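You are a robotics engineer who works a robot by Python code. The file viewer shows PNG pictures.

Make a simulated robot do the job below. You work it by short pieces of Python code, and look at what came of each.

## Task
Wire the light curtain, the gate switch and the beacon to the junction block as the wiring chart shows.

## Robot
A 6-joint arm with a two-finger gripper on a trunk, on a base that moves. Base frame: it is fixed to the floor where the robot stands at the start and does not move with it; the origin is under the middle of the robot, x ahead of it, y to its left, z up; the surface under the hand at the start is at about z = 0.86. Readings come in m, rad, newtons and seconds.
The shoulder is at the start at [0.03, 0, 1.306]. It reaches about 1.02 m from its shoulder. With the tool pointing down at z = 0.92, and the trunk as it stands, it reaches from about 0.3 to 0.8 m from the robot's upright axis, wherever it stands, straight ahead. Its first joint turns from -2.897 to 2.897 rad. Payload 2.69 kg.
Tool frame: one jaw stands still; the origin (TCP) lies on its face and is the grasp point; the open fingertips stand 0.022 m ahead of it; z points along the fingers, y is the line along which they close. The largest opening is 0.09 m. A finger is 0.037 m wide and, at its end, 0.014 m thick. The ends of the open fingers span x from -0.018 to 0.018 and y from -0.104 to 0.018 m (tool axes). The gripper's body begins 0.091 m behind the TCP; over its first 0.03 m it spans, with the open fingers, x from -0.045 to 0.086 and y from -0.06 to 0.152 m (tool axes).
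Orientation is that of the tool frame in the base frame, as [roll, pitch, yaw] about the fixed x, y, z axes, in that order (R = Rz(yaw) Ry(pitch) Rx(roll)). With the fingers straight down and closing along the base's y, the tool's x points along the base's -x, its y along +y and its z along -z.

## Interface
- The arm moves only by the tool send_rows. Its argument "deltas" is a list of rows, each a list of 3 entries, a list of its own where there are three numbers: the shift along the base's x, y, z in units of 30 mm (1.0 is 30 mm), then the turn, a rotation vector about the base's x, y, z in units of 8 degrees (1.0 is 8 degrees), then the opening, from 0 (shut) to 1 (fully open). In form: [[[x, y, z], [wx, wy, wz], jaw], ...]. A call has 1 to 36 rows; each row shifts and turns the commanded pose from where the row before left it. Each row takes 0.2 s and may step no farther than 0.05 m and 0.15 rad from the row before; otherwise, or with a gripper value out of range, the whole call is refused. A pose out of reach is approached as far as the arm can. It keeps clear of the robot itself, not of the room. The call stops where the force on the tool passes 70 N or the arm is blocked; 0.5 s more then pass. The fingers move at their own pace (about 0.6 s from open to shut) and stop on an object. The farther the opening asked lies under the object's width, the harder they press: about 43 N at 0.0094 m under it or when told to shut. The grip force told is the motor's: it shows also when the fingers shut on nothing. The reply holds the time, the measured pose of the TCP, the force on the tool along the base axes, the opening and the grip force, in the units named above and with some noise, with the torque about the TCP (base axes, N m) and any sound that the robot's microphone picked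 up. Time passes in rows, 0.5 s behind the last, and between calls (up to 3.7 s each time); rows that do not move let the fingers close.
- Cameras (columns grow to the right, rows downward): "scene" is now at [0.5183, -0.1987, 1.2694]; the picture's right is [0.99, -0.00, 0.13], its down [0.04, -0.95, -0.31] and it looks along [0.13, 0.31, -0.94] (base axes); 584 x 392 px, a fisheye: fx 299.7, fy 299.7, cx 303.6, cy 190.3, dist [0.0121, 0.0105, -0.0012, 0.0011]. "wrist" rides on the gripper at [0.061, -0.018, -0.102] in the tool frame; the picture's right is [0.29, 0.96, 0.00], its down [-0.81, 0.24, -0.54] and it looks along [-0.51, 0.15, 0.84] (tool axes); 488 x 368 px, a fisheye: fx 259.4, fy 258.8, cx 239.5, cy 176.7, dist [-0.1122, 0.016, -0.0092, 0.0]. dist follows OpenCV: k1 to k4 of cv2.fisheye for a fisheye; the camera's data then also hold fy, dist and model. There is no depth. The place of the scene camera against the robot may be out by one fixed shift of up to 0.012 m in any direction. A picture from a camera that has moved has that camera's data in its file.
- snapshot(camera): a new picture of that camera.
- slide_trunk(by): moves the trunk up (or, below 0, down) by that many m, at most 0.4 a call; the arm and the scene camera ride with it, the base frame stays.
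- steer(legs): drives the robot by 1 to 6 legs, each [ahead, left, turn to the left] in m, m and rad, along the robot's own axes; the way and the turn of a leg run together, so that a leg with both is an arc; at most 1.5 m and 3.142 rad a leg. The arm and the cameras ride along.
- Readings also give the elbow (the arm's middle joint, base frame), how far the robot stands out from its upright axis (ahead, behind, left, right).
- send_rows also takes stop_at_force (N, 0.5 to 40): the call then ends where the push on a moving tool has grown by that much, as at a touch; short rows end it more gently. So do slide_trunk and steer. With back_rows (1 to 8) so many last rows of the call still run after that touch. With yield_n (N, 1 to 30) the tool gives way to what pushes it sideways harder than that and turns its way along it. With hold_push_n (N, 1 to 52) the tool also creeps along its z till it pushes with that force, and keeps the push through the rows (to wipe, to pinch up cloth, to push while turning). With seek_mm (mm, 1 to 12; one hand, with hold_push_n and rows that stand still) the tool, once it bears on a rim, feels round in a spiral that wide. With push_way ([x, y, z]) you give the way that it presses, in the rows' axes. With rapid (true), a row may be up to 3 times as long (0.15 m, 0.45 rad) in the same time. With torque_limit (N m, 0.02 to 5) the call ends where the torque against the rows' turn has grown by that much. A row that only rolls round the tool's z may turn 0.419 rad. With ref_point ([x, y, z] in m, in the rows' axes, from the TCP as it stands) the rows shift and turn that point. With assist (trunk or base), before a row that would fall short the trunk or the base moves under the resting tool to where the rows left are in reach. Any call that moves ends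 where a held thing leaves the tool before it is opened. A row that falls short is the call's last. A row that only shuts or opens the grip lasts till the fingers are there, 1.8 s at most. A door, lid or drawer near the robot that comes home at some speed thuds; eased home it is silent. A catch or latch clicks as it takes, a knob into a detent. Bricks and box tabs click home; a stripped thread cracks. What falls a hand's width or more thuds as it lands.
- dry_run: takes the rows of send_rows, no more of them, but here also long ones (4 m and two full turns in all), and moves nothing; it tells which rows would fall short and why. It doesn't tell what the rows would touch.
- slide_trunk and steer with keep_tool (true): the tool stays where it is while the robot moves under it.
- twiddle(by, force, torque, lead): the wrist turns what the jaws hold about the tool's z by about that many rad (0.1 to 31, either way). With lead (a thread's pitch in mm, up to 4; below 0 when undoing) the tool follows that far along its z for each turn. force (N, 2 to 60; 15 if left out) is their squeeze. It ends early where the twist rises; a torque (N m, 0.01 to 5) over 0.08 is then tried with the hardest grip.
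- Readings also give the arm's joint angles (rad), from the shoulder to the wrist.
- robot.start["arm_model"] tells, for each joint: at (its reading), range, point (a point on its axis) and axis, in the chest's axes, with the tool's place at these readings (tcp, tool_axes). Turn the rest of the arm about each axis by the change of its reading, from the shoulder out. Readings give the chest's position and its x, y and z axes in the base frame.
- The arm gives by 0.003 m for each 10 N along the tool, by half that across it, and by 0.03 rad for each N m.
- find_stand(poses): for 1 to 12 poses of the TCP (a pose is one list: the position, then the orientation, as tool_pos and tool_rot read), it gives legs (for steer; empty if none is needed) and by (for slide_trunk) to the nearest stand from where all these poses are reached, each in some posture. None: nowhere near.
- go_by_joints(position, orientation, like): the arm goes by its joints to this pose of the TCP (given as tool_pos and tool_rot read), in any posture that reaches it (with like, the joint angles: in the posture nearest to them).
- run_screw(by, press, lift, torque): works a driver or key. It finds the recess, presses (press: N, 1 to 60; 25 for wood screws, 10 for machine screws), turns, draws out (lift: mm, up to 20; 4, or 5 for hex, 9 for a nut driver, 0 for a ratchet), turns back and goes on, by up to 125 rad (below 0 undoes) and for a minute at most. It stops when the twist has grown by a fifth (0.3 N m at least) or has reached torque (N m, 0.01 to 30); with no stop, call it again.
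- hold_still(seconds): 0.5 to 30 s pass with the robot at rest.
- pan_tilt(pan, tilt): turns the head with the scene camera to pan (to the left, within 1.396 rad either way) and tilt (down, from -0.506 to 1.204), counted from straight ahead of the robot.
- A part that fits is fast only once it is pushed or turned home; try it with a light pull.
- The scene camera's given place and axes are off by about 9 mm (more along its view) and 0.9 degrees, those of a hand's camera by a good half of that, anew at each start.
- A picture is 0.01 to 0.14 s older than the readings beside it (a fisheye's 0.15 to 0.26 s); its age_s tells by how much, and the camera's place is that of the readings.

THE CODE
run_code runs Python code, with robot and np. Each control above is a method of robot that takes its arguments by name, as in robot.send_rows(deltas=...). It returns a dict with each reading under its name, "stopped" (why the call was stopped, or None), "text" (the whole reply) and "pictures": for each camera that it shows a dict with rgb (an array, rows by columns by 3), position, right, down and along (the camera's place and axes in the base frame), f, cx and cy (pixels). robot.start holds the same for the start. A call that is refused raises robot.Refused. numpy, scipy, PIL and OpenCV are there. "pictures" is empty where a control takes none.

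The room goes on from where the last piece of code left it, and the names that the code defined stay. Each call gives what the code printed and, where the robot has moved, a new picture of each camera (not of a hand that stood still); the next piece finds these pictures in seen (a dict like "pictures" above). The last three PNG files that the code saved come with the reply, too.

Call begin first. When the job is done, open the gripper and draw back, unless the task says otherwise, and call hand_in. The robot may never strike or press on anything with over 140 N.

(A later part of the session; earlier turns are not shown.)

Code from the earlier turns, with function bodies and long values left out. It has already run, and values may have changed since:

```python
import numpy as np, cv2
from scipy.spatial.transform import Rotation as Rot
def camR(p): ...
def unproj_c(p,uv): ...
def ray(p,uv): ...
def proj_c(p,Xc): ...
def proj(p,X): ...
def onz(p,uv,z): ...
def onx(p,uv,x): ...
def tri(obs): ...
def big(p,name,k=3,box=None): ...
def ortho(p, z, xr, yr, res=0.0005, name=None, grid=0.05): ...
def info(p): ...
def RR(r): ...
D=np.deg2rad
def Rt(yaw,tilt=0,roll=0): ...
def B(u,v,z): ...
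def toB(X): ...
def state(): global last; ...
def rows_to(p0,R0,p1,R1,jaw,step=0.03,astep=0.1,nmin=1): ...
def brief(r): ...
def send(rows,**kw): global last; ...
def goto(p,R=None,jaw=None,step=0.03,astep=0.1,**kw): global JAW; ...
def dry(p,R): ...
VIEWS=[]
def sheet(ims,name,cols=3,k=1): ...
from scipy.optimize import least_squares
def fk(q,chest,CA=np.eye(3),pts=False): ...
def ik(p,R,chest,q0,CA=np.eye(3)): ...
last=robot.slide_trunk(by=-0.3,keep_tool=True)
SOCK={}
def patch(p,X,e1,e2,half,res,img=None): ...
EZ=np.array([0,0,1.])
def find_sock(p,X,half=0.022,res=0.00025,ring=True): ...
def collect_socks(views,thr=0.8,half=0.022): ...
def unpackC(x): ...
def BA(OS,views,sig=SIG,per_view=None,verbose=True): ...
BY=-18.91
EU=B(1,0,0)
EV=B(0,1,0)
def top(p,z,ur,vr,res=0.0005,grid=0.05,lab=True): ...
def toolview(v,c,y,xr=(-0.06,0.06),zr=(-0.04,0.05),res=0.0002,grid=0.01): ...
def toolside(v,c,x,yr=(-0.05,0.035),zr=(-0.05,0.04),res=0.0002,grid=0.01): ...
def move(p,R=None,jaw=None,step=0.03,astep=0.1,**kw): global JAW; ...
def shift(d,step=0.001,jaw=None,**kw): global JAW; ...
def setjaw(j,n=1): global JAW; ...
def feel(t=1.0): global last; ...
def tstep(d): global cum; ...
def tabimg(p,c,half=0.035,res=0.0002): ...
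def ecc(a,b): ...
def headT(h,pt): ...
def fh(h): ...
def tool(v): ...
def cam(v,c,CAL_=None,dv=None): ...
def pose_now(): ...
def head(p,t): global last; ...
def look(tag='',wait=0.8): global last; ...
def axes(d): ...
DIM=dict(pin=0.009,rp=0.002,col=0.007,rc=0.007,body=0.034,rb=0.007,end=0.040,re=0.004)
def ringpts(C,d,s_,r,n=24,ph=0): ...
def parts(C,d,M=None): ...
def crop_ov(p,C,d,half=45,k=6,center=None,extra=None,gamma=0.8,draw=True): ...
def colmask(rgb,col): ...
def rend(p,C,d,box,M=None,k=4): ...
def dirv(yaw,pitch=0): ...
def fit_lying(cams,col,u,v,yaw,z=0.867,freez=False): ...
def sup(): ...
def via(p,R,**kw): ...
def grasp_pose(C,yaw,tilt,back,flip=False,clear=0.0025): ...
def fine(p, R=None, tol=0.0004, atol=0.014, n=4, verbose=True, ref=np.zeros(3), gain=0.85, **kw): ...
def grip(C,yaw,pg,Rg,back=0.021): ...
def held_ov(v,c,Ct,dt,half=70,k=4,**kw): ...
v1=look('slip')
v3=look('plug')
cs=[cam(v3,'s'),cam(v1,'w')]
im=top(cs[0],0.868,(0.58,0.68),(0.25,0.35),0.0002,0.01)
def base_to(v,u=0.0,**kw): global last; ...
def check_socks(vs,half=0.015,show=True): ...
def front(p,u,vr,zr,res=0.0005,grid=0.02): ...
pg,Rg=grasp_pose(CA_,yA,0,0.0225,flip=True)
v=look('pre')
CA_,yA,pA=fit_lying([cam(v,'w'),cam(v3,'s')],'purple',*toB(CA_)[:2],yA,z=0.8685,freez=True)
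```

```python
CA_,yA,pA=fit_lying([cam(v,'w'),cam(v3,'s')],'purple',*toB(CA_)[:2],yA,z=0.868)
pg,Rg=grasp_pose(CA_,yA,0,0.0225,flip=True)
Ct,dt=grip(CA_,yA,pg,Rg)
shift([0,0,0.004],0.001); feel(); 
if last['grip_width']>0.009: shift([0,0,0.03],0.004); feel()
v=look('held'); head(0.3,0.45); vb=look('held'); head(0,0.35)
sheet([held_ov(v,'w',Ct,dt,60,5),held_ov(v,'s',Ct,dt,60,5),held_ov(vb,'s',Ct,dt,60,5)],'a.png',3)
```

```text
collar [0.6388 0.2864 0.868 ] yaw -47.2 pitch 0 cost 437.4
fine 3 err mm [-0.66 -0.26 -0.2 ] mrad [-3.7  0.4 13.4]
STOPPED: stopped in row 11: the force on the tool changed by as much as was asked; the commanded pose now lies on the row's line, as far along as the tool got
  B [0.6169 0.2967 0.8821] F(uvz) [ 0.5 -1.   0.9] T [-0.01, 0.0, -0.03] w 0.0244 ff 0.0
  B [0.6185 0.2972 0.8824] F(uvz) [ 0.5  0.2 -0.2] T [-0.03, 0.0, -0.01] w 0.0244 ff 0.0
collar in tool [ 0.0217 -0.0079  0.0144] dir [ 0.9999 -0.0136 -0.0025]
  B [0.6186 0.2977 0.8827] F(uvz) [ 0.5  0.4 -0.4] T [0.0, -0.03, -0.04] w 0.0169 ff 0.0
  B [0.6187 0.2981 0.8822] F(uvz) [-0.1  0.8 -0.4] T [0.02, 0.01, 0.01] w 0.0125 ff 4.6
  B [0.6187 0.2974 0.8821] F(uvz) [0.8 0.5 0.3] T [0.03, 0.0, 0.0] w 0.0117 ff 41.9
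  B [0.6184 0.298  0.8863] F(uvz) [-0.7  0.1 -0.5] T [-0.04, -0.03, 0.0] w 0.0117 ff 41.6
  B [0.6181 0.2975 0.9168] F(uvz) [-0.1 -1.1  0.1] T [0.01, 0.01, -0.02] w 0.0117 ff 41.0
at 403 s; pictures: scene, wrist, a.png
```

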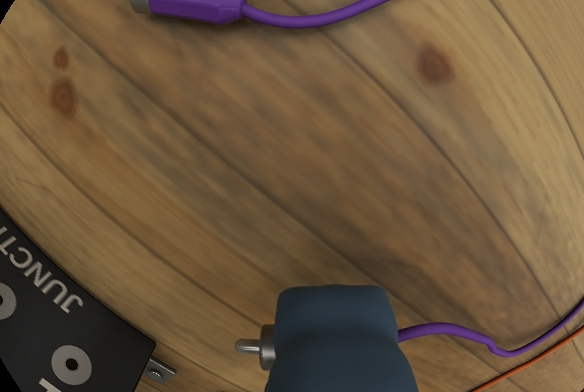

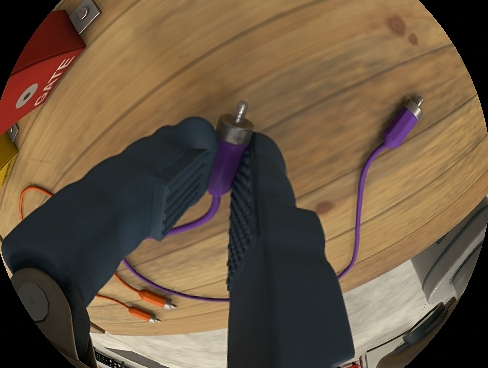

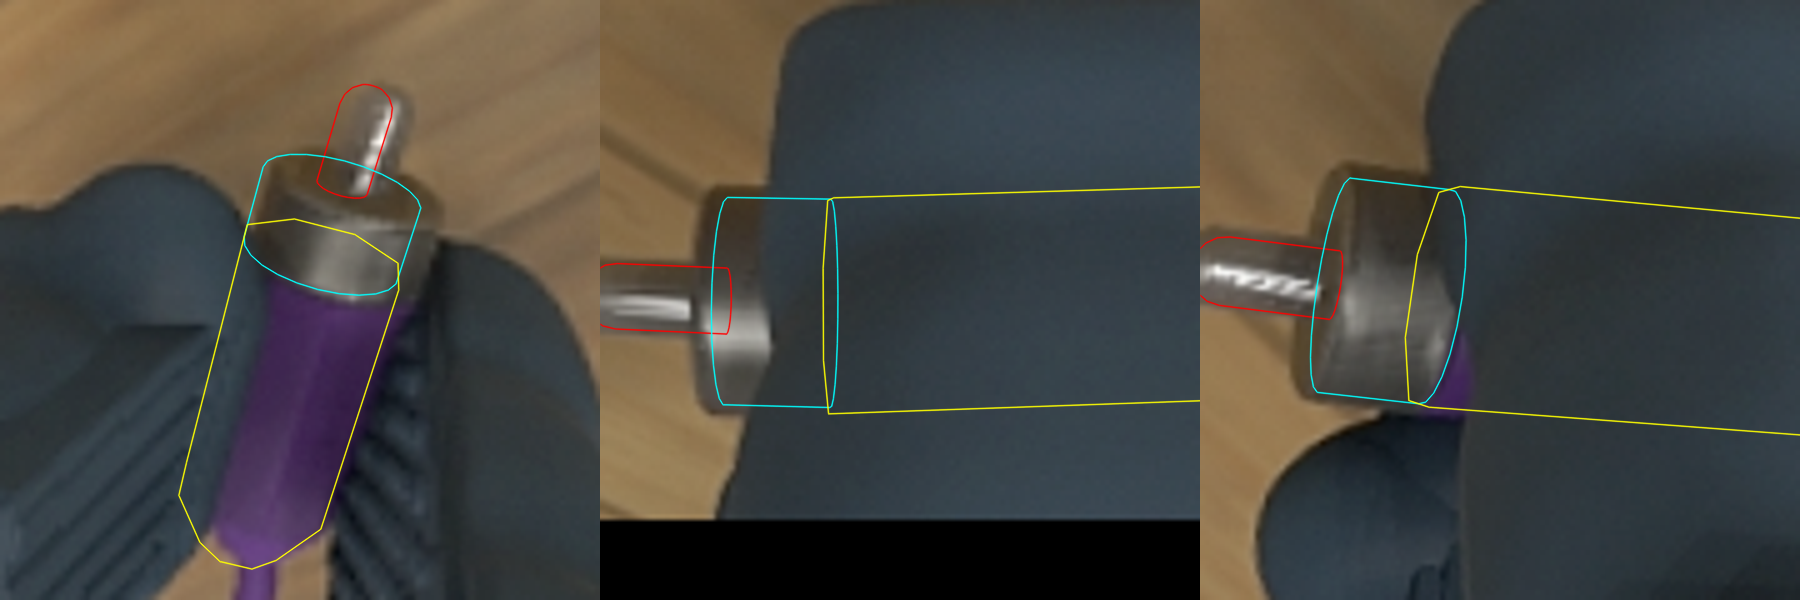

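```python
Ct=np.array([0.0225,-0.0068,0.0144]); dt=np.array([1.,0,0])
Rin=Rt(BY+179.9,0)
via(B(0.64,0.22,0.94),Rt(BY+160,0),step=0.012,astep=0.06)
via(SOCK['p4']-0.045*EU-Rin@Ct+[0,0,0.01],Rin,step=0.012,astep=0.06); print(brief(last),last['joint angles'])
fine(SOCK['p4']-0.028*EU,None,ref=Ct,stop_at_force=5)
HV=[]
for pt in((0,0.35),(0.3,0.45),(0.15,0.5)):
    head(*pt); HV.append(look('held'))
head(0,0.35)
def held_ov(v,c,Ct,dt,half=70,k=4,**kw):
    C=v['tp']+v['tR']@Ct; return crop_ov(cam(v,c),C,v['tR']@dt,half,k,center=C,**kw)
sheet([held_ov(HV[0],'w',Ct,dt,50,6)]+[held_ov(v,'s',Ct,dt,50,6) for v in HV],'a.png',2)
```

```text
t=409.4 pos=[0.6536, -0.1401, 0.9311] rot=[-3.136, -0.005, -0.328] F=[0.1, 1.0, 0.1] T=[0.0, 0.02, 0.02] w=0.0117 ff=40.7 stop=None [0.113, 0.689, 0.0, 1.323, 0.005, 1.121, -2.93]
fine 4 err mm [ 0.23 -0.1   0.2 ] mrad [0. 0. 0.]
at 422 s; pictures: scene, wrist, a.png
```

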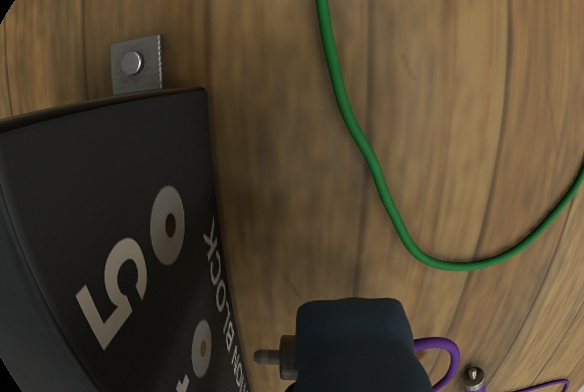

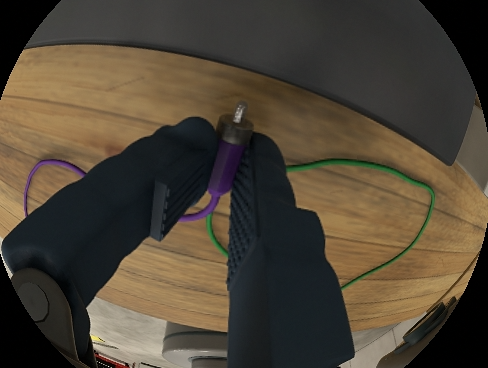

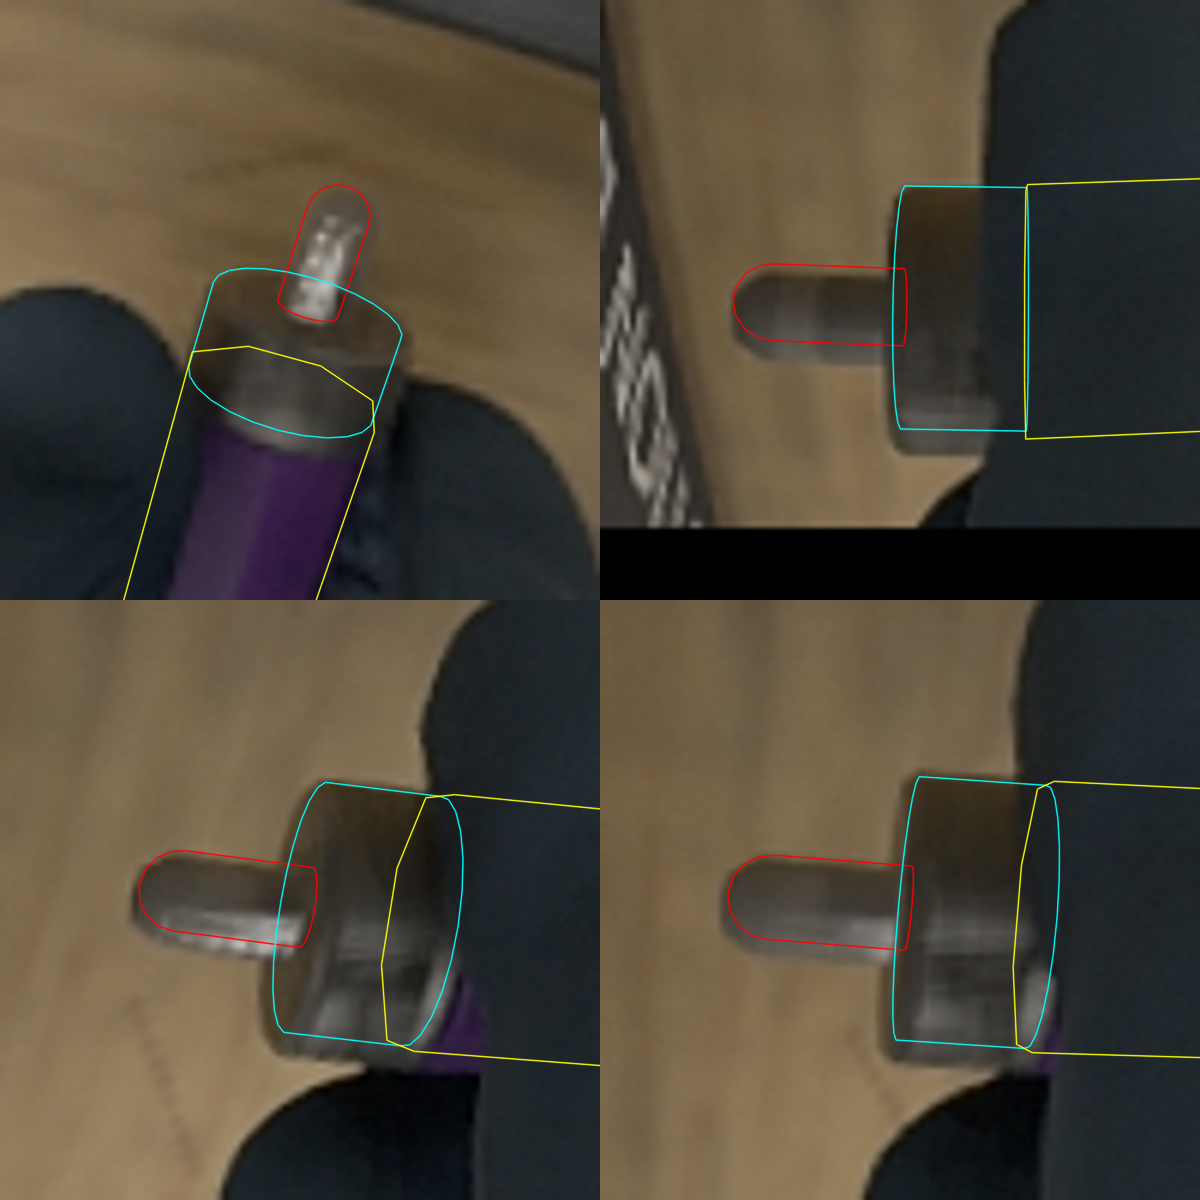

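```python
from scipy.ndimage import map_coordinates, gaussian_filter
def outline(p,C,d,M):
    # silhouette points of pin and collar (3D), with part ids; fixed count
    d,a,b=axes(d); w=p['position']-C; n1=np.cross(d,w); n1/=np.linalg.norm(n1); n2=np.cross(n1,d)
    rho=w@n2; P=[];N=[]
    for r,ss in((M['rp'],np.linspace(0.001,M['pin']-M['rp'],7)),(M['rc'],np.linspace(-0.0008,-M['col']+0.0005,6))):
        c_=r/rho; s_=np.sqrt(1-c_*c_)
        for sg in(1,-1):
            n=sg*s_*n1+c_*n2
            for x in ss: P.append(C+d*x+r*n); N.append(n)
    S=C+d*(M['pin']-M['rp']); e=p['position']-S; e/=np.linalg.norm(e); t2=d-e*(d@e); t2/=np.linalg.norm(t2)
    for t in np.linspace(0.35,np.pi-0.35,7):
        n=np.cos(t)*n1+np.sin(t)*t2; P.append(S+M['rp']*n); N.append(n)
    sg=-1 if w@d>0 else 1
    for t in np.r_[np.linspace(0.35,1.0,4),np.pi-np.linspace(0.35,1.0,4)]:
        n=np.cos(t)*n1+sg*np.sin(t)*n2; q=C+M['rc']*n; tg=np.cross(d,n); m=np.cross(tg,p['position']-q); m/=np.linalg.norm(m)
        if m@(d+n*0.3)<0: m=-m
        P.append(q); N.append(m)
    return np.array(P),np.array(N)
def fit_held(views,Ct,dt,dims=False,rng=(6,3,2),prior=2.0):
    data=[]
    for v,c in views:
        p=cam(v,c); I=gaussian_filter(p['rgb'].astype(np.float32),(0.6,0.6,0))
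        Fm=np.stack([I.mean(2)*0.5,(I[...,0]-I[...,2])*1.5],-1); data.append((v,p,Fm))
    dt=dt/np.linalg.norm(dt); e1=np.array([0,1.,0]); e1=e1-dt*(e1@dt); e2=np.cross(dt,e1)
    def model(x):
        M=dict(DIM)
        if dims: M['rp']+=x[5]*1e-3; M['rc']+=x[6]*1e-3; M['pin']+=x[7]*1e-3
        d=dt+e1*D(x[3])+e2*D(x[4]); return Ct+x[:3]*1e-3,d/np.linalg.norm(d),M
    x=np.zeros(8 if dims else 5)
    for R_ in rng:
        c_,d_,M=model(x); T=[]
        for v,p,Fm in data:
            C=v['tp']+v['tR']@c_; d=v['tR']@d_; P,N=outline(p,C,d,M); uv=proj(p,P); n=proj(p,P+N*1e-4)-uv; n/=np.linalg.norm(n,axis=1)[:,None]
            hulls=[cv2.convexHull(proj(p,Q).astype(np.float32)) for Q in parts(C,d,M)]
            ts=np.arange(-R_-1,R_+1.01,0.25); L=[]
            for i in range(len(P)):
                o=uv[i]+n[i]*1.5
                if not(4<o[0]<Fm.shape[1]-4 and 4<o[1]<Fm.shape[0]-4): continue
                if any(cv2.pointPolygonTest(h,(float(o[0]),float(o[1])),False)>0 for h in hulls): continue
                q=uv[i]+ts[:,None]*n[i]; pr=np.stack([map_coordinates(Fm[...,k],[q[:,1],q[:,0]],order=1,mode='nearest') for k in range(2)],1)
                if pr[-1,1]<22: continue   # background must be wood
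                g=(pr[4:]-pr[:-4]); g=np.maximum(g[:,1],0)+0.5*np.maximum(g[:,0],0); tt=ts[2:-2]; j=g.argmax()
                if g[j]<5 or j<2 or j>len(g)-3: continue
                ww=np.maximum(g-0.6*g[j],0)*(abs(tt-tt[j])<1.6); L.append((i,uv[i]+n[i]*(ww@tt/ww.sum()),n[i]))
            T.append(L)
        def f(x):
            c_,d_,M=model(x); res=[]
            for (v,p,Fm),L in zip(data,T):
                if not L: continue
                P,N=outline(p,v['tp']+v['tR']@c_,v['tR']@d_,M); uv=proj(p,P[[l[0] for l in L]])
                res.append(((uv-np.array([l[1] for l in L]))*np.array([l[2] for l in L])).sum(1))
            return np.r_[np.concatenate(res),x[3:5]*0.5/prior,x[:3]*0.02]
        o=least_squares(f,x,loss='soft_l1',f_scale=0.5,diff_step=None,x_scale=1.0); x=o.x
    c_,d_,M=model(x)
    print('n',[len(L) for L in T],'rms',round(float(np.sqrt((o.fun**2).mean())),2),'collar',np.round(c_*1000,2),'dir',np.round(d_,3),'tip',np.round((c_+d_*M['pin'])*1000,2),{k:round(M[k]*1000,2) for k in('rp','rc','pin')})
    return c_,d_,M
hv=[(HV[0],'w')]+[(v,'s') for v in HV]
Ct1,dt1,M=fit_held(hv,Ct,dt,dims=True); DIM.update({k:M[k] for k in('rp','rc','pin')})
sheet([held_ov(v,c,Ct1,dt1,50,6) for v,c in hv],'a.png',2)
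```

```text
n [32, 37, 35, 38] rms 0.45 collar [22.87 -6.46 13.2 ] dir [ 1.     0.013 -0.02 ] tip [32.51 -6.34 13.02] {'rp': np.float64(2.62), 'rc': np.float64(7.83), 'pin': np.float64(9.64)}
at 422 s; pictures: a.png
```

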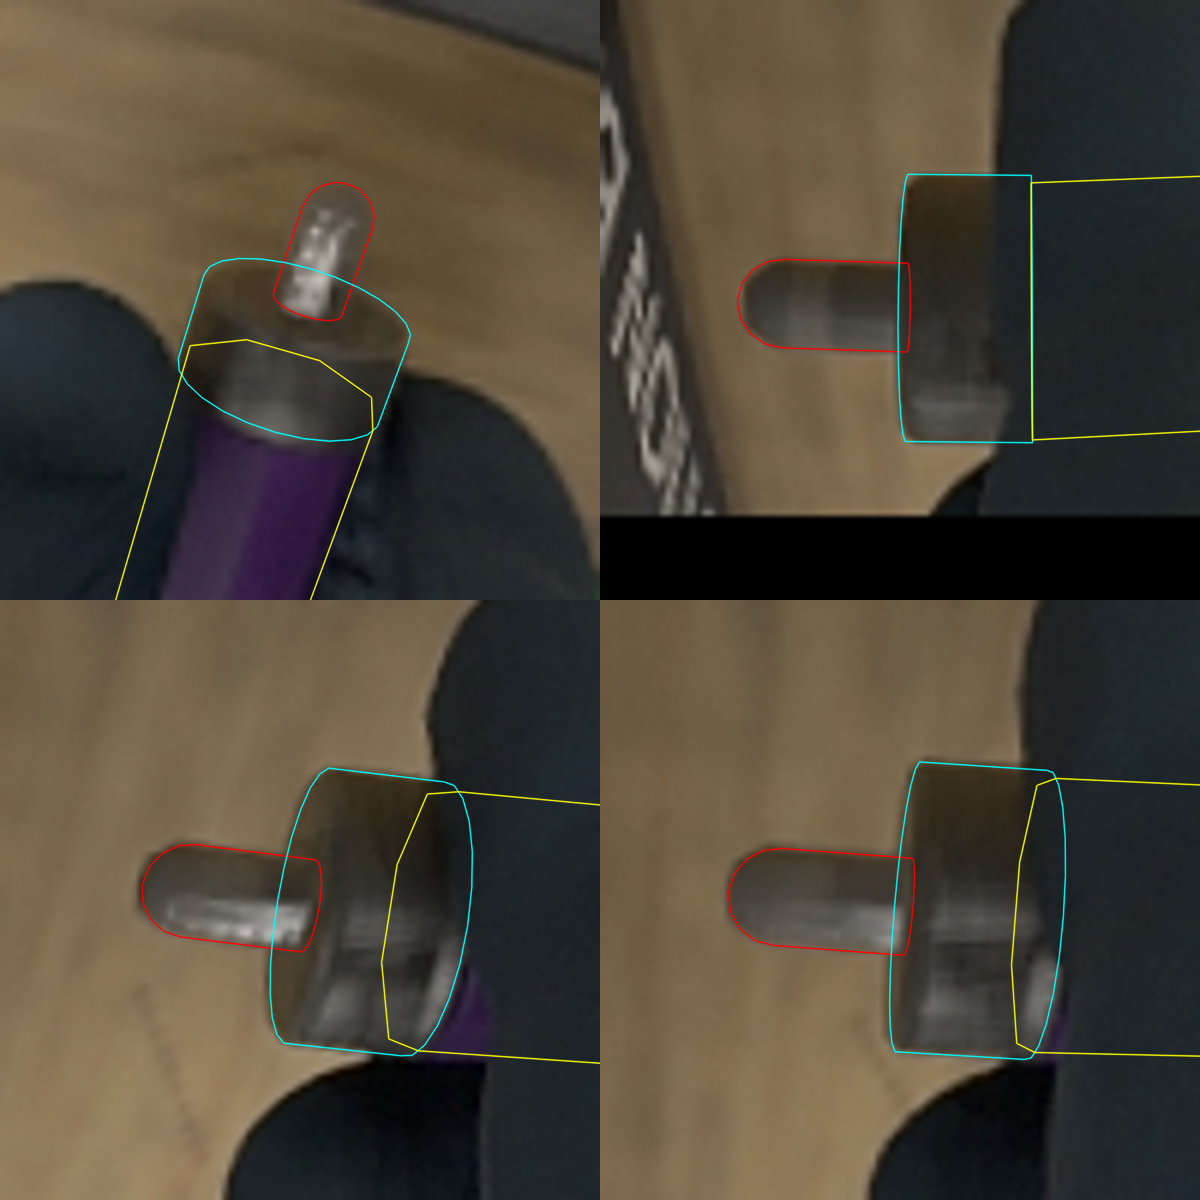

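```python
def alignR(R,dt,target=None):
    target=EU if target is None else target
    d=R@dt; ax=np.cross(d,target); an=np.arcsin(np.linalg.norm(ax))
    return Rot.from_rotvec(ax/max(np.linalg.norm(ax),1e-9)*an).as_matrix()@R
def tipinfo(key,t=0.6):
    global last
    last=robot.hold_still(seconds=t); p,R=pose_now(); tip=p+R@(Ct+dt*DIM['pin']); e=toB(tip-SOCK[key]); d=toB(R@dt)
    print('  tip mm',np.round(e*1000,2),'dir',np.round(d[1:],3),'F',np.round(toB(np.array(last['wrist_force'])),1),'T',np.round(toB(np.array(last['ft_torque'])),2),'w',last['grip_width']); return e,toB(np.array(last['wrist_force']))
Ct,dt=Ct1,dt1; TIP=Ct+dt*DIM['pin']
p,R=pose_now(); Rin=alignR(R,dt)
fine(SOCK['p4']-0.008*EU,Rin,ref=TIP,atol=0.01,stop_at_force=4)
fine(SOCK['p4']-0.002*EU,None,ref=TIP,tol=0.0003,stop_at_force=4)
e,F=tipinfo('p4')
for i in range(4):
    r=shift(EU*0.002-0.6*(EV*e[1]+EZ*e[2]),0.0005,stop_at_force=4); e,F=tipinfo('p4')
    if r['stopped'] or F[0]<-3: break
v=look('ins'); sheet([held_ov(v,c,Ct,dt,50,6,extra=[ringpts(SOCK['p4'],EU,0,0.0028,25)]) for c in 'ws'],'a.png',2)
```

```text
fine 4 err mm [-0.5  -0.18 -0.2 ] mrad [ 0.9 -6.5  2.4]
fine 1 err mm [ 0.29 -0.07 -0.  ] mrad [0. 0. 0.]
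  tip mm [-2.28  0.07  0.01] dir [-0.002 -0.007] F [ 0.2 -0.3  0. ] T [ 0.03 -0.01 -0.01] w 0.0117
  tip mm [-0.26  0.02 -0.1 ] dir [-0.002 -0.007] F [-0.3 -0.6  0.1] T [0.04 0.01 0.03] w 0.0117
STOPPED: stopped in row 2: the force on the tool changed by as much as was asked; the commanded pose now lies on the row's line, as far along as the tool got
  tip mm [-0.07 -0.26 -0.34] dir [-0.003 -0.007] F [-4.7 -5.   9.3] T [-0.07 -0.23 -0.14] w 0.0117
at 434 s; pictures: scene, wrist, a.png
```

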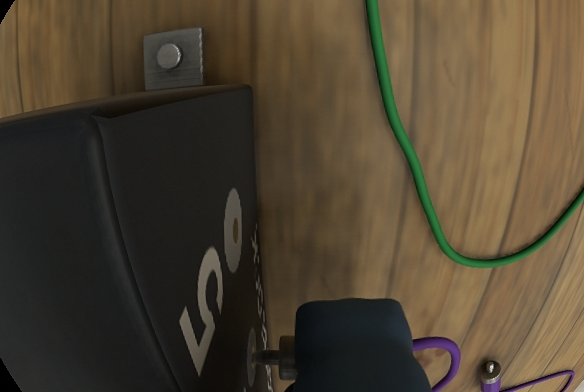

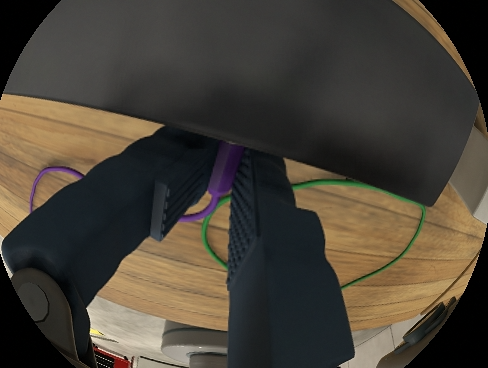

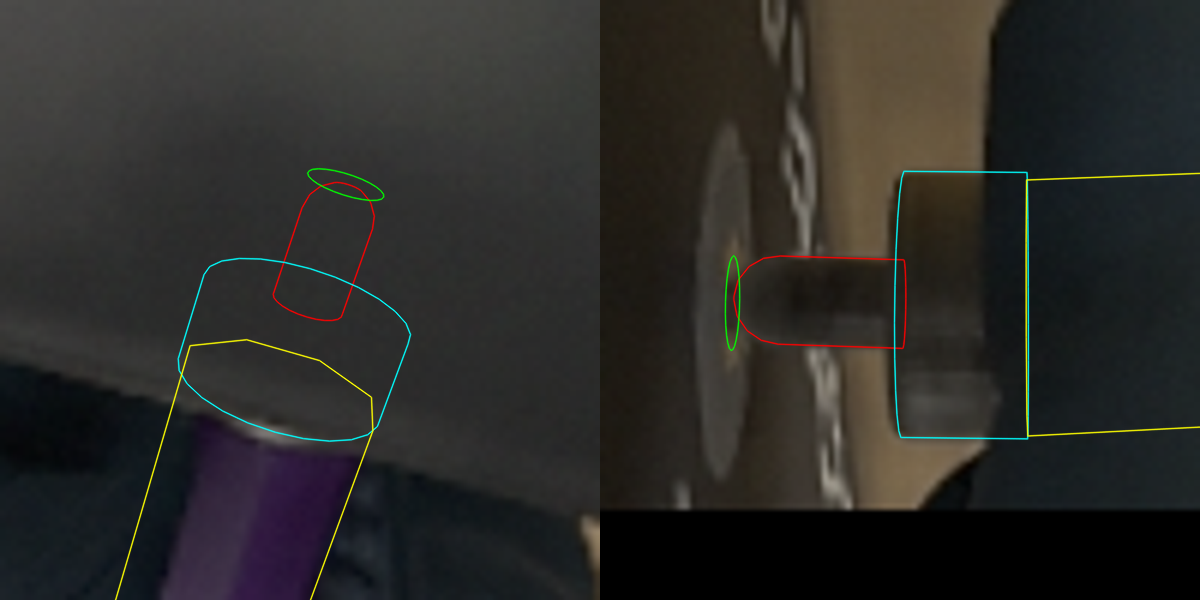

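```python
e,F=tipinfo('p4',1.5)
shift(B(0,-0.0003,0.0005),0.0003); e,F=tipinfo('p4',1.5)
if abs(F[2])>3 or abs(F[1])>3:
    shift(B(0,0.00005*F[1],0.00006*F[2]),0.0003); e,F=tipinfo('p4',1.5)
v=look('ins'); sheet([held_ov(v,c,Ct,dt,50,6,extra=[ringpts(SOCK['p4'],EU,0,0.0028,25)],gamma=0.6) for c in 's'],'a.png',1)
```

```text
tip mm [-0.15 -0.21 -0.04] dir [-0.003 -0.005] F [0.4 0.7 0.5] T [ 0.    0.   -0.02] w 0.0117
  tip mm [-0.23 -0.31 -0.01] dir [-0.003 -0.006] F [-1.4  0.1 -0.1] T [-0.04 -0.04  0.01] w 0.0117
at 441 s; pictures: scene, wrist, a.png
```

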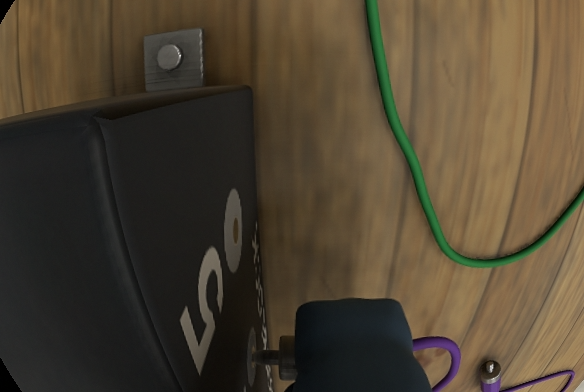

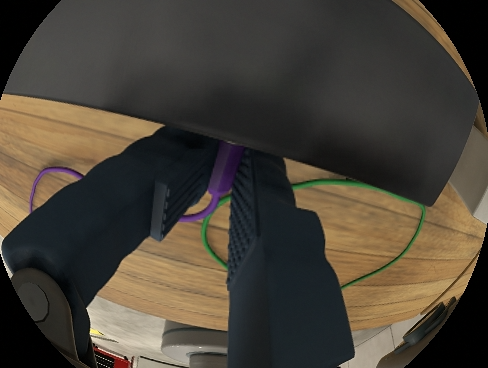

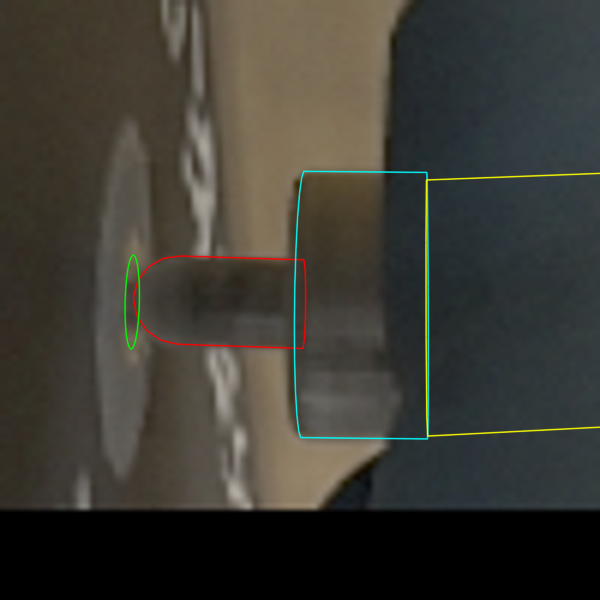

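```python
for i in range(6):
    r=shift(EU*0.0006,0.0003); print(np.round(toB(np.array(r['wrist_force'])),1),end=''); e,F=tipinfo('p4',0.8)
    if r['stopped'] or np.linalg.norm(F)>12: break
v=look('ins'); sheet([held_ov(v,c,Ct,dt,50,6,extra=[ringpts(SOCK['p4'],EU,0,0.0028,25)],gamma=0.6) for c in 's'],'a.png',1)
```

```text
[-2.3 -2.7  1.5]  tip mm [-0.17 -0.59  0.15] dir [-0.005 -0.006] F [-1.4 -3.1  2.2] T [-0.05 -0.03 -0.04] w 0.0117
[-2.8 -3.2  1.4]  tip mm [ 0.38 -0.58  0.2 ] dir [-0.005 -0.007] F [-2.8 -2.4  2.3] T [ 0.   -0.03 -0.12] w 0.0117
[-3.1 -2.2  2.2]  tip mm [ 0.38 -0.58  0.2 ] dir [-0.005 -0.007] F [-1.5 -3.6  2.2] T [-0.02 -0.04 -0.12] w 0.0117
[-2.5 -2.9 -0.4]  tip mm [ 1.58 -0.64  0.3 ] dir [-0.004 -0.009] F [-1.2 -1.7  0.6] T [-0.08  0.02 -0.1 ] w 0.0117
[-3.3 -1.2  2.3]  tip mm [ 1.88 -0.68  0.25] dir [-0.002 -0.008] F [-3.4 -2.1  1. ] T [ 0.02  0.04 -0.02] w 0.0117
[-3.2 -3.3  1.6]  tip mm [ 2.09 -0.67  0.27] dir [-0.004 -0.008] F [-3.4 -1.4  1.5] T [-0.04 -0.03 -0.05] w 0.0117
at 450 s; pictures: scene, wrist, a.png
```

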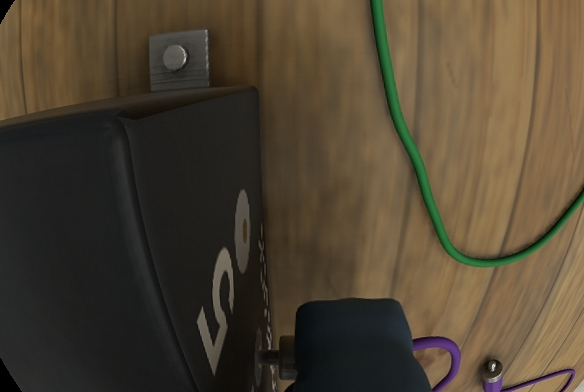

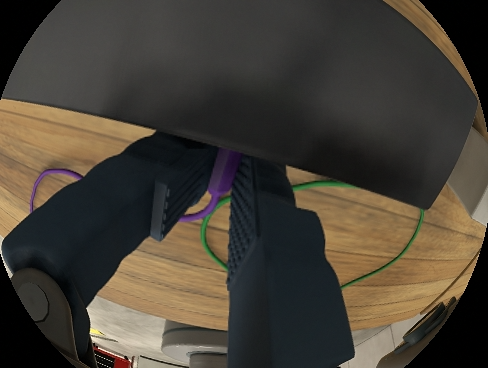

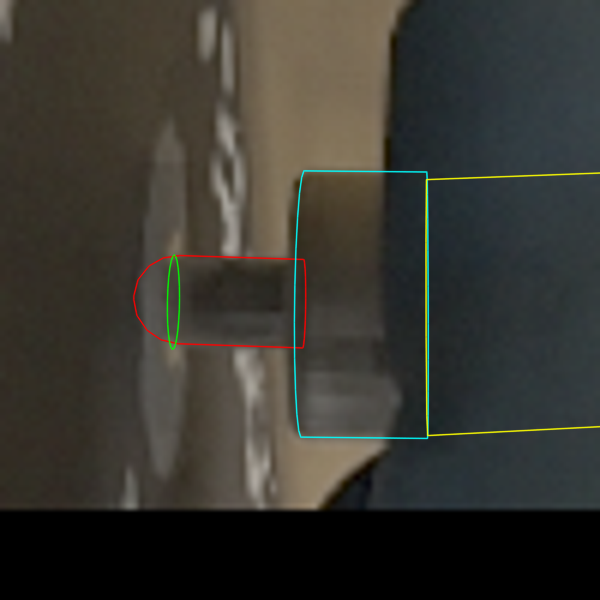

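```python
for i in range(9):
    r=shift(EU*0.0008+EV*np.clip(0.00006*F[1],-3e-4,3e-4)+EZ*np.clip(0.00008*F[2],-3e-4,3e-4),0.0004); print(np.round(toB(np.array(r['wrist_force'])),1),end=''); e,F=tipinfo('p4',0.8)
    if r['stopped'] or np.linalg.norm(F)>14 or e[0]>0.0068: break
v=look('ins'); sheet([held_ov(v,c,Ct,dt,50,6,extra=[ringpts(SOCK['p4'],EU,0,0.0028,25)],gamma=0.6) for c in 's'],'a.png',1)
```

```text
[-3.2 -0.7  1.1]  tip mm [ 2.76 -0.69  0.2 ] dir [-0.002 -0.009] F [-4.8 -1.4  0.9] T [-0.03 -0.02 -0.02] w 0.0117
[-5.9 -2.3  0.6]  tip mm [ 3.34 -0.76  0.29] dir [-0.002 -0.01 ] F [-5.2 -0.9  1.1] T [-0.01  0.02  0.  ] w 0.0117
[-6.5 -1.8  1.5]  tip mm [ 3.6  -0.75  0.26] dir [-0.001 -0.01 ] F [-6.7 -2.2  0.8] T [-0.04  0.06 -0.01] w 0.0117
[-6.9 -1.3  2. ]  tip mm [ 3.79 -0.71  0.23] dir [-0.002 -0.011] F [-7.5 -1.5  1.5] T [-0.04  0.04  0.  ] w 0.0117
[-6.7 -3.6  2.3]  tip mm [ 4.46 -0.72  0.22] dir [-0.003 -0.012] F [-8.  -2.9  2.3] T [-0.01  0.03 -0.02] w 0.0117
[-9.4 -3.7  2.5]  tip mm [ 4.81 -0.68  0.2 ] dir [-0.003 -0.012] F [-10.6  -3.1   3. ] T [-0.04  0.06 -0.02] w 0.0117
[-9.8 -2.5 -0.1]  tip mm [ 4.96 -0.66  0.26] dir [-0.001 -0.015] F [-9.4 -1.4  0.9] T [-0.03  0.12  0.03] w 0.0117
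[-10.4  -2.2   0.6]  tip mm [ 5.45 -0.64  0.21] dir [-0.    -0.016] F [-12.4  -1.8   0.8] T [-0.05  0.12  0.03] w 0.0117
[-8.4 -2.3  2.4]  tip mm [ 7.16 -0.66  0.21] dir [-0.001 -0.012] F [-9.4 -2.4  1.3] T [0.02 0.02 0.02] w 0.0117
at 465 s; pictures: scene, wrist, a.png
```

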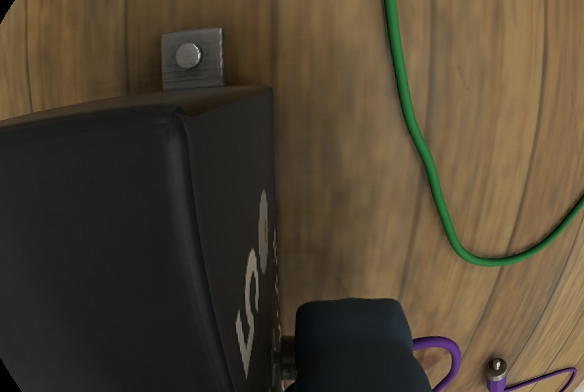

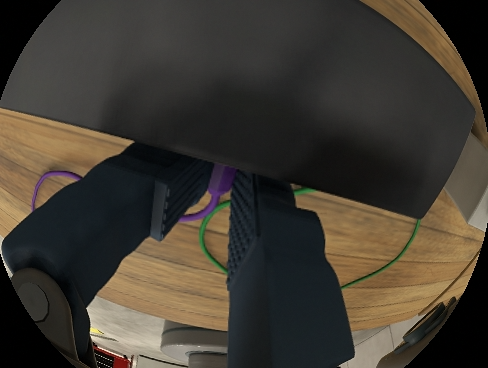

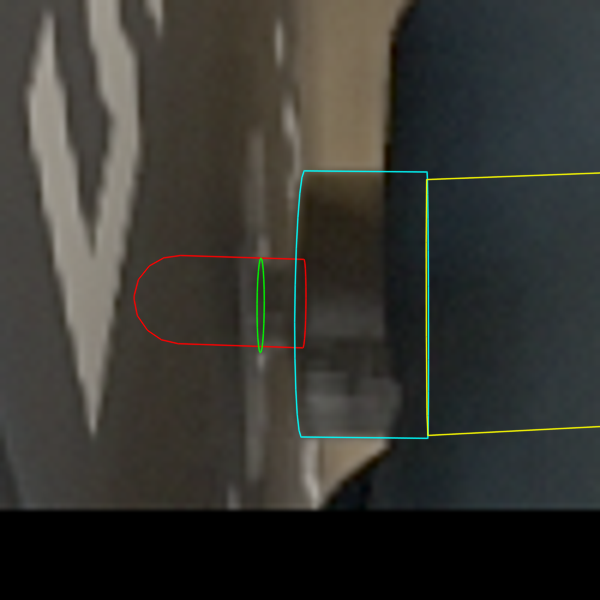

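```python
for i in range(8):
    r=shift(EU*np.clip(0.00015*F[0],-0.001,0.001)+EV*np.clip(0.00006*F[1],-3e-4,3e-4)+EZ*np.clip(0.00008*F[2],-3e-4,3e-4),0.0005); e,F=tipinfo('p4',0.8)
    if abs(F[0])<1.5: break
```

```text
tip mm [ 7.19 -0.72  0.22] dir [-0.002 -0.009] F [-4.4 -1.5  0.8] T [0.   0.02 0.01] w 0.0117
  tip mm [ 7.22 -0.65  0.23] dir [-0.002 -0.009] F [-0.8  0.2 -1.8] T [-0.02  0.06  0.  ] w 0.0117
at 468 s; pictures: scene, wrist
```

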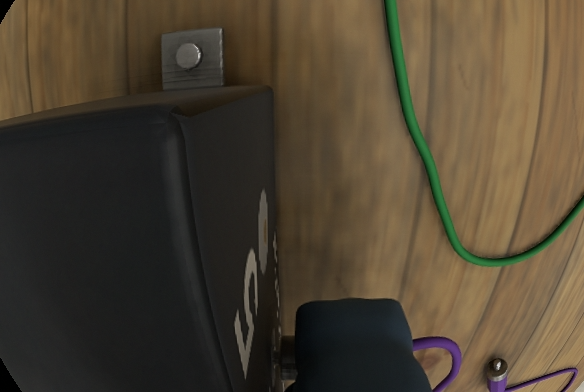

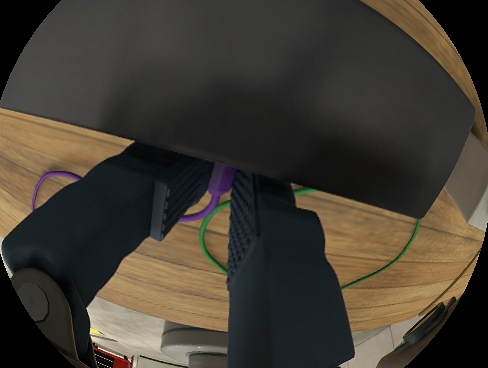

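```python
def release(side_clear=0.0025,up=0.045,back=0.0):
    p,R=pose_now()
    for j in (0.09,0.14,0.19,0.26): setjaw(j)
    feel(0.5)
    shift(R[:,1]*side_clear,0.001,stop_at_force=5)
    shift(np.array([0,0,up])-EU*back,0.004,stop_at_force=5)
release(up=0.06,back=0.008)
v1=look('fix')
via(B(0.60,0.08,1.03),Rin)
via(B(0.56,0.08,1.04),Rt(BY+90,0)); via(B(0.60,0.06,1.0),Rt(BY,22))
v2=look('fix'); print(v2['q'])
via(B(0.655,0.05,0.95),Rt(BY,22)); v3=look('fix')
Cf=SOCK['p4']+EU*(0.0072-DIM['pin'])
sheet([crop_ov(cam(v,c),Cf,EU,60,5) for v,c in((v1,'s'),(v1,'w'),(v2,'s'),(v3,'s'))],'a.png',2)
```

```text
B [0.7053 0.0765 0.9192] F(uvz) [-2.1 -2.3 -1.3] T [0.01, 0.02, -0.01] w 0.0238 ff 0.0
[0.082, 0.297, 0.0, 1.829, -0.157, 0.648, 0.353]
at 489 s; pictures: scene, wrist, a.png
```

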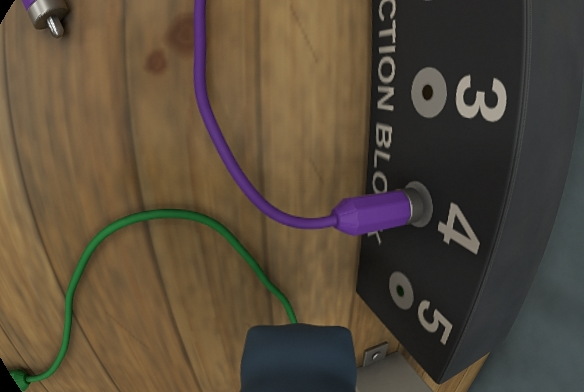

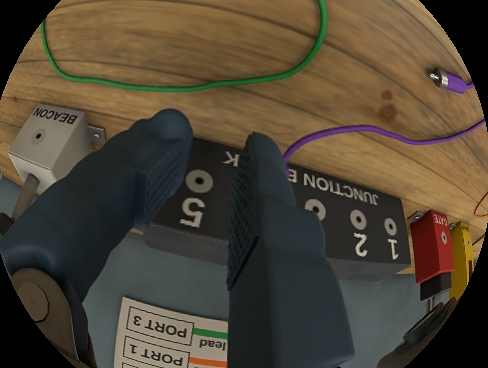

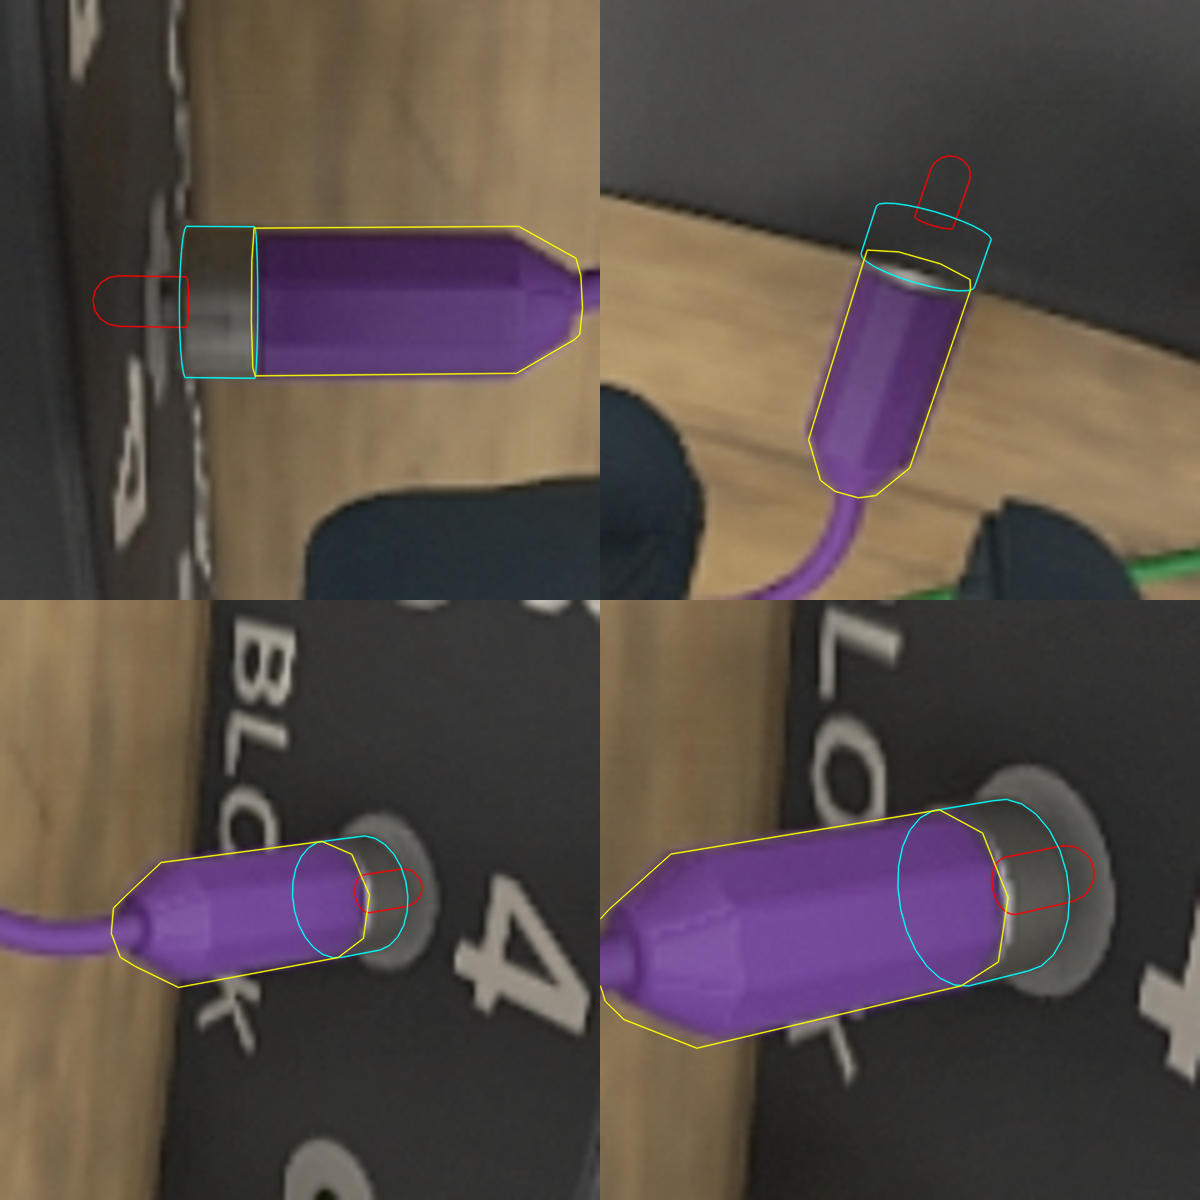

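```python
DIM['rb']=0.0075
def regrasp(key,depth,tilt=20,fwd=0.027,h=0.0083):
    Cf=SOCK[key]+EU*(depth-DIM['pin']); R=Rt(BY,tilt)
    pg=Cf-EU*fwd+EZ*h+EV*0.0072
    via(pg+EV*0.003+EZ*0.04-EU*0.004,R,jaw=0.28); fine(pg+EV*0.003+EZ*0.03-EU*0.002,R,atol=0.01,n=3)
    fine(pg+EV*0.003,None,stop_at_force=4,n=3); feel(0.6)
    fine(pg+EV*0.0004,None,stop_at_force=4,n=2); feel(0.6)
    for j in (0.19,0.13,0.0):
        setjaw(j); p,R=feel(0.6)
    return R.T@(Cf-p),R.T@EU
Ct,dt=regrasp('p4',0.0072); print(Ct,dt)
v=look('regrip'); sheet([held_ov(v,c,Ct,dt,60,5,gamma=0.6) for c in 'ws'],'a.png',2)
```

```text
fine 3 err mm [-0.21 -0.02 -0.49] mrad [-2.3  1.2  3.5]
fine 3 err mm [ 0.08 -0.28 -0.59] mrad [0. 0. 0.]
  B [0.701  0.0947 0.914 ] F(uvz) [ 0.3 -0.2  0.8] T [0.0, 0.0, 0.0] w 0.0256 ff 0.1
fine 2 err mm [ 0.13 -0.23  0.22] mrad [0. 0. 0.]
  B [0.701  0.0921 0.9132] F(uvz) [-0.4  0.7  0.1] T [-0.02, 0.0, -0.02] w 0.0256 ff 0.1
  B [0.7011 0.0924 0.9138] F(uvz) [ 1.1 -0.5  0. ] T [0.01, -0.01, 0.02] w 0.0162 ff 0.1
  B [0.7005 0.0921 0.9132] F(uvz) [ 1.7 -1.2  0.1] T [0.03, -0.01, -0.04] w 0.0148 ff 13.2
  B [0.7007 0.092  0.9132] F(uvz) [-0.5 -0.9  0.5] T [0.03, 0.06, 0.0] w 0.0135 ff 42.2
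[-0.0231 -0.0076  0.0169] [-0.9408  0.005   0.3388]
at 508 s; pictures: scene, wrist, a.png
```

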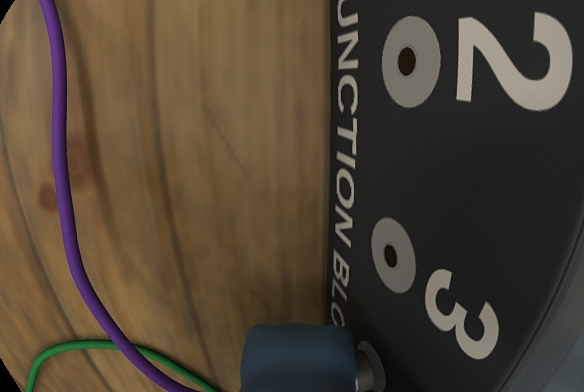

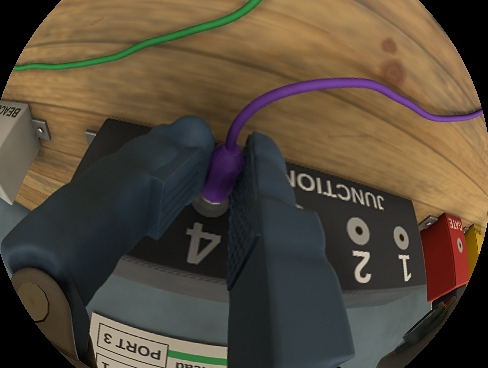

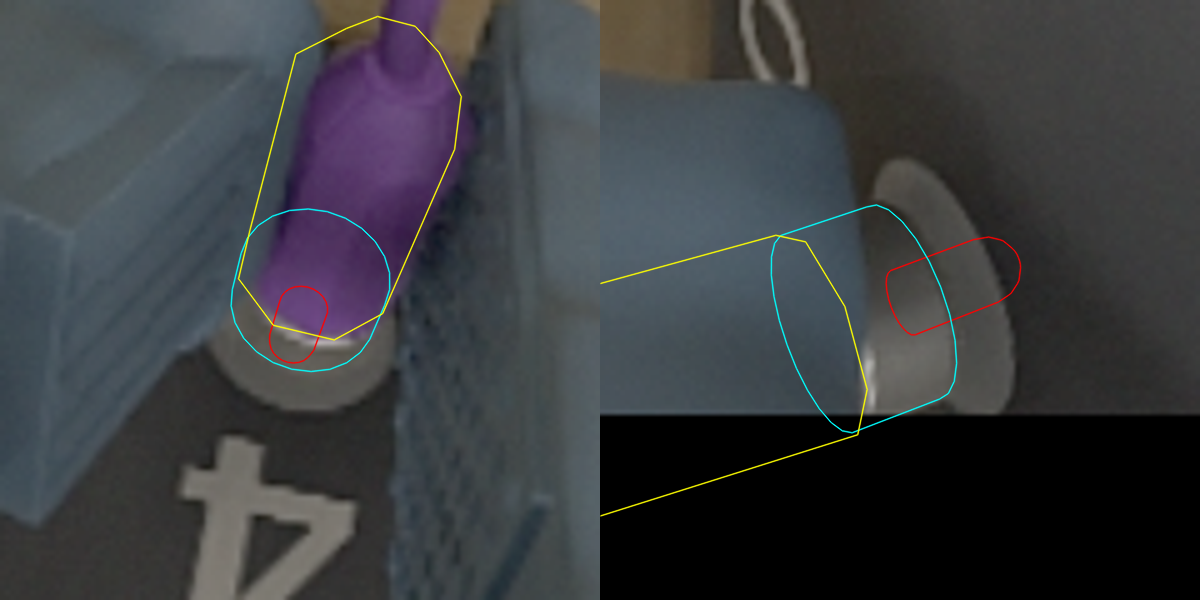

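```python
e,F=tipinfo('p4')
for i in range(18):
    r=shift(-EU*0.001+EV*np.clip(0.00005*F[1],-2e-4,2e-4)+EZ*np.clip(0.00006*F[2],-2e-4,2e-4),0.0005); e,F=tipinfo('p4',0.5)
    if r['stopped'] or np.linalg.norm(F)>20 or e[0]<-0.003: break
```

```text
tip mm [ 7.18 -0.02 -0.08] dir [-0. -0.] F [-0.5 -0.9  0.3] T [ 0.01  0.03 -0.04] w 0.0135
  tip mm [ 7.16 -0.03 -0.01] dir [0.001 0.002] F [ 2.9 -0.6  0. ] T [-0.03  0.08  0.  ] w 0.0135
  tip mm [ 7.15 -0.02 -0.04] dir [0.002 0.003] F [ 6.1 -0.9 -0.5] T [ 0.01 -0.03  0.01] w 0.0135
  tip mm [ 7.03 -0.03 -0.01] dir [0.003 0.004] F [ 8.4  0.  -0.4] T [0.03 0.02 0.11] w 0.0135
  tip mm [ 5.77 -0.03  0.07] dir [0.003 0.004] F [ 8.2  0.9 -0.3] T [0.02 0.04 0.08] w 0.0135
  tip mm [ 5.76 -0.03  0.08] dir [0.003 0.004] F [ 9.4 -0.   0.4] T [-0.02 -0.01  0.08] w 0.0135
  tip mm [ 1.56 -0.01  0.03] dir [0.    0.003] F [-0.7 -0.1  1. ] T [ 0.04 -0.01 -0.06] w 0.0135
  tip mm [ 0.64 -0.02 -0.  ] dir [0.001 0.004] F [ 0.2 -0.   1. ] T [ 0.01 -0.08  0.  ] w 0.0135
  tip mm [ 0.63 -0.03  0.01] dir [0.001 0.004] F [ 1.5 -0.4  2.3] T [-0.03 -0.05  0.02] w 0.0135
  tip mm [-0.67 -0.   -0.83] dir [0.001 0.002] F [0.8 1.7 0.2] T [-0.02  0.03  0.  ] w 0.0135
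  tip mm [-2.03  0.27 -0.83] dir [0.001 0.002] F [-0.2  0.   0.3] T [-0.    0.03  0.03] w 0.0135
  tip mm [-3.03 -0.5  -0.72] dir [0.001 0.002] F [-0.1 -0.  -0.7] T [ 0.02 -0.    0.  ] w 0.0135
at 523 s; pictures: scene, wrist
```

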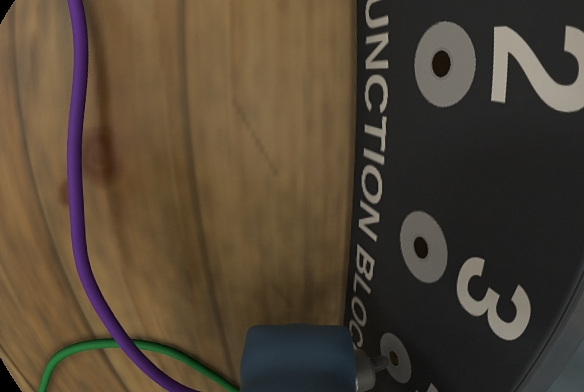

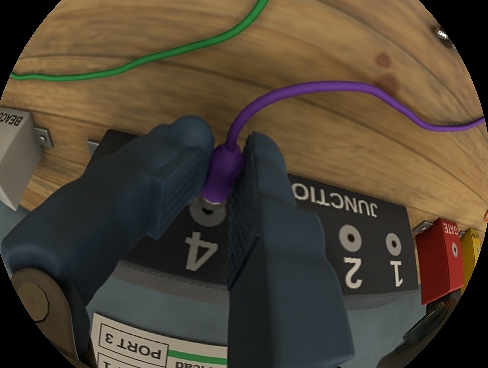

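```python
TIP=Ct+dt*DIM['pin']; p,Rin=pose_now()
shift(-EU*0.025,0.005)
via(B(0.645,0.14,0.97),Rin,step=0.012); via(B(0.64,0.27,1.01),Rin,step=0.012); print(brief(last))
base_to(0.22,keep_tool=True)
via(B(0.645,0.42,1.02),Rin,step=0.012); print(brief(last))
v=look('carry'); big(v['w'],'a.png',2.2)
```

```text
t=529.8 pos=[0.6949, 0.0458, 1.0103] rot=[3.14, 0.348, 2.805] F=[0.3, 0.3, -0.7] T=[0.0, 0.03, -0.02] w=0.0135 ff=42.7 stop=None
None [0.0701, 0.2014, -0.007] t=536.2 pos=[0.6918, 0.0422, 1.0099] rot=[3.14, 0.348, 2.805] F=[-0.2, 0.7, -0.2] T=[0.02, -0.01, 0.02] w=0.0135 ff=42.9 stop=None
t=539.9 pos=[0.7463, 0.1887, 1.0198] rot=[3.14, 0.348, 2.805] F=[-1.1, 0.5, 0.5] T=[0.0, -0.02, -0.01] w=0.0135 ff=43.4 stop=None
at 541 s; pictures: scene, wrist, a.png
```

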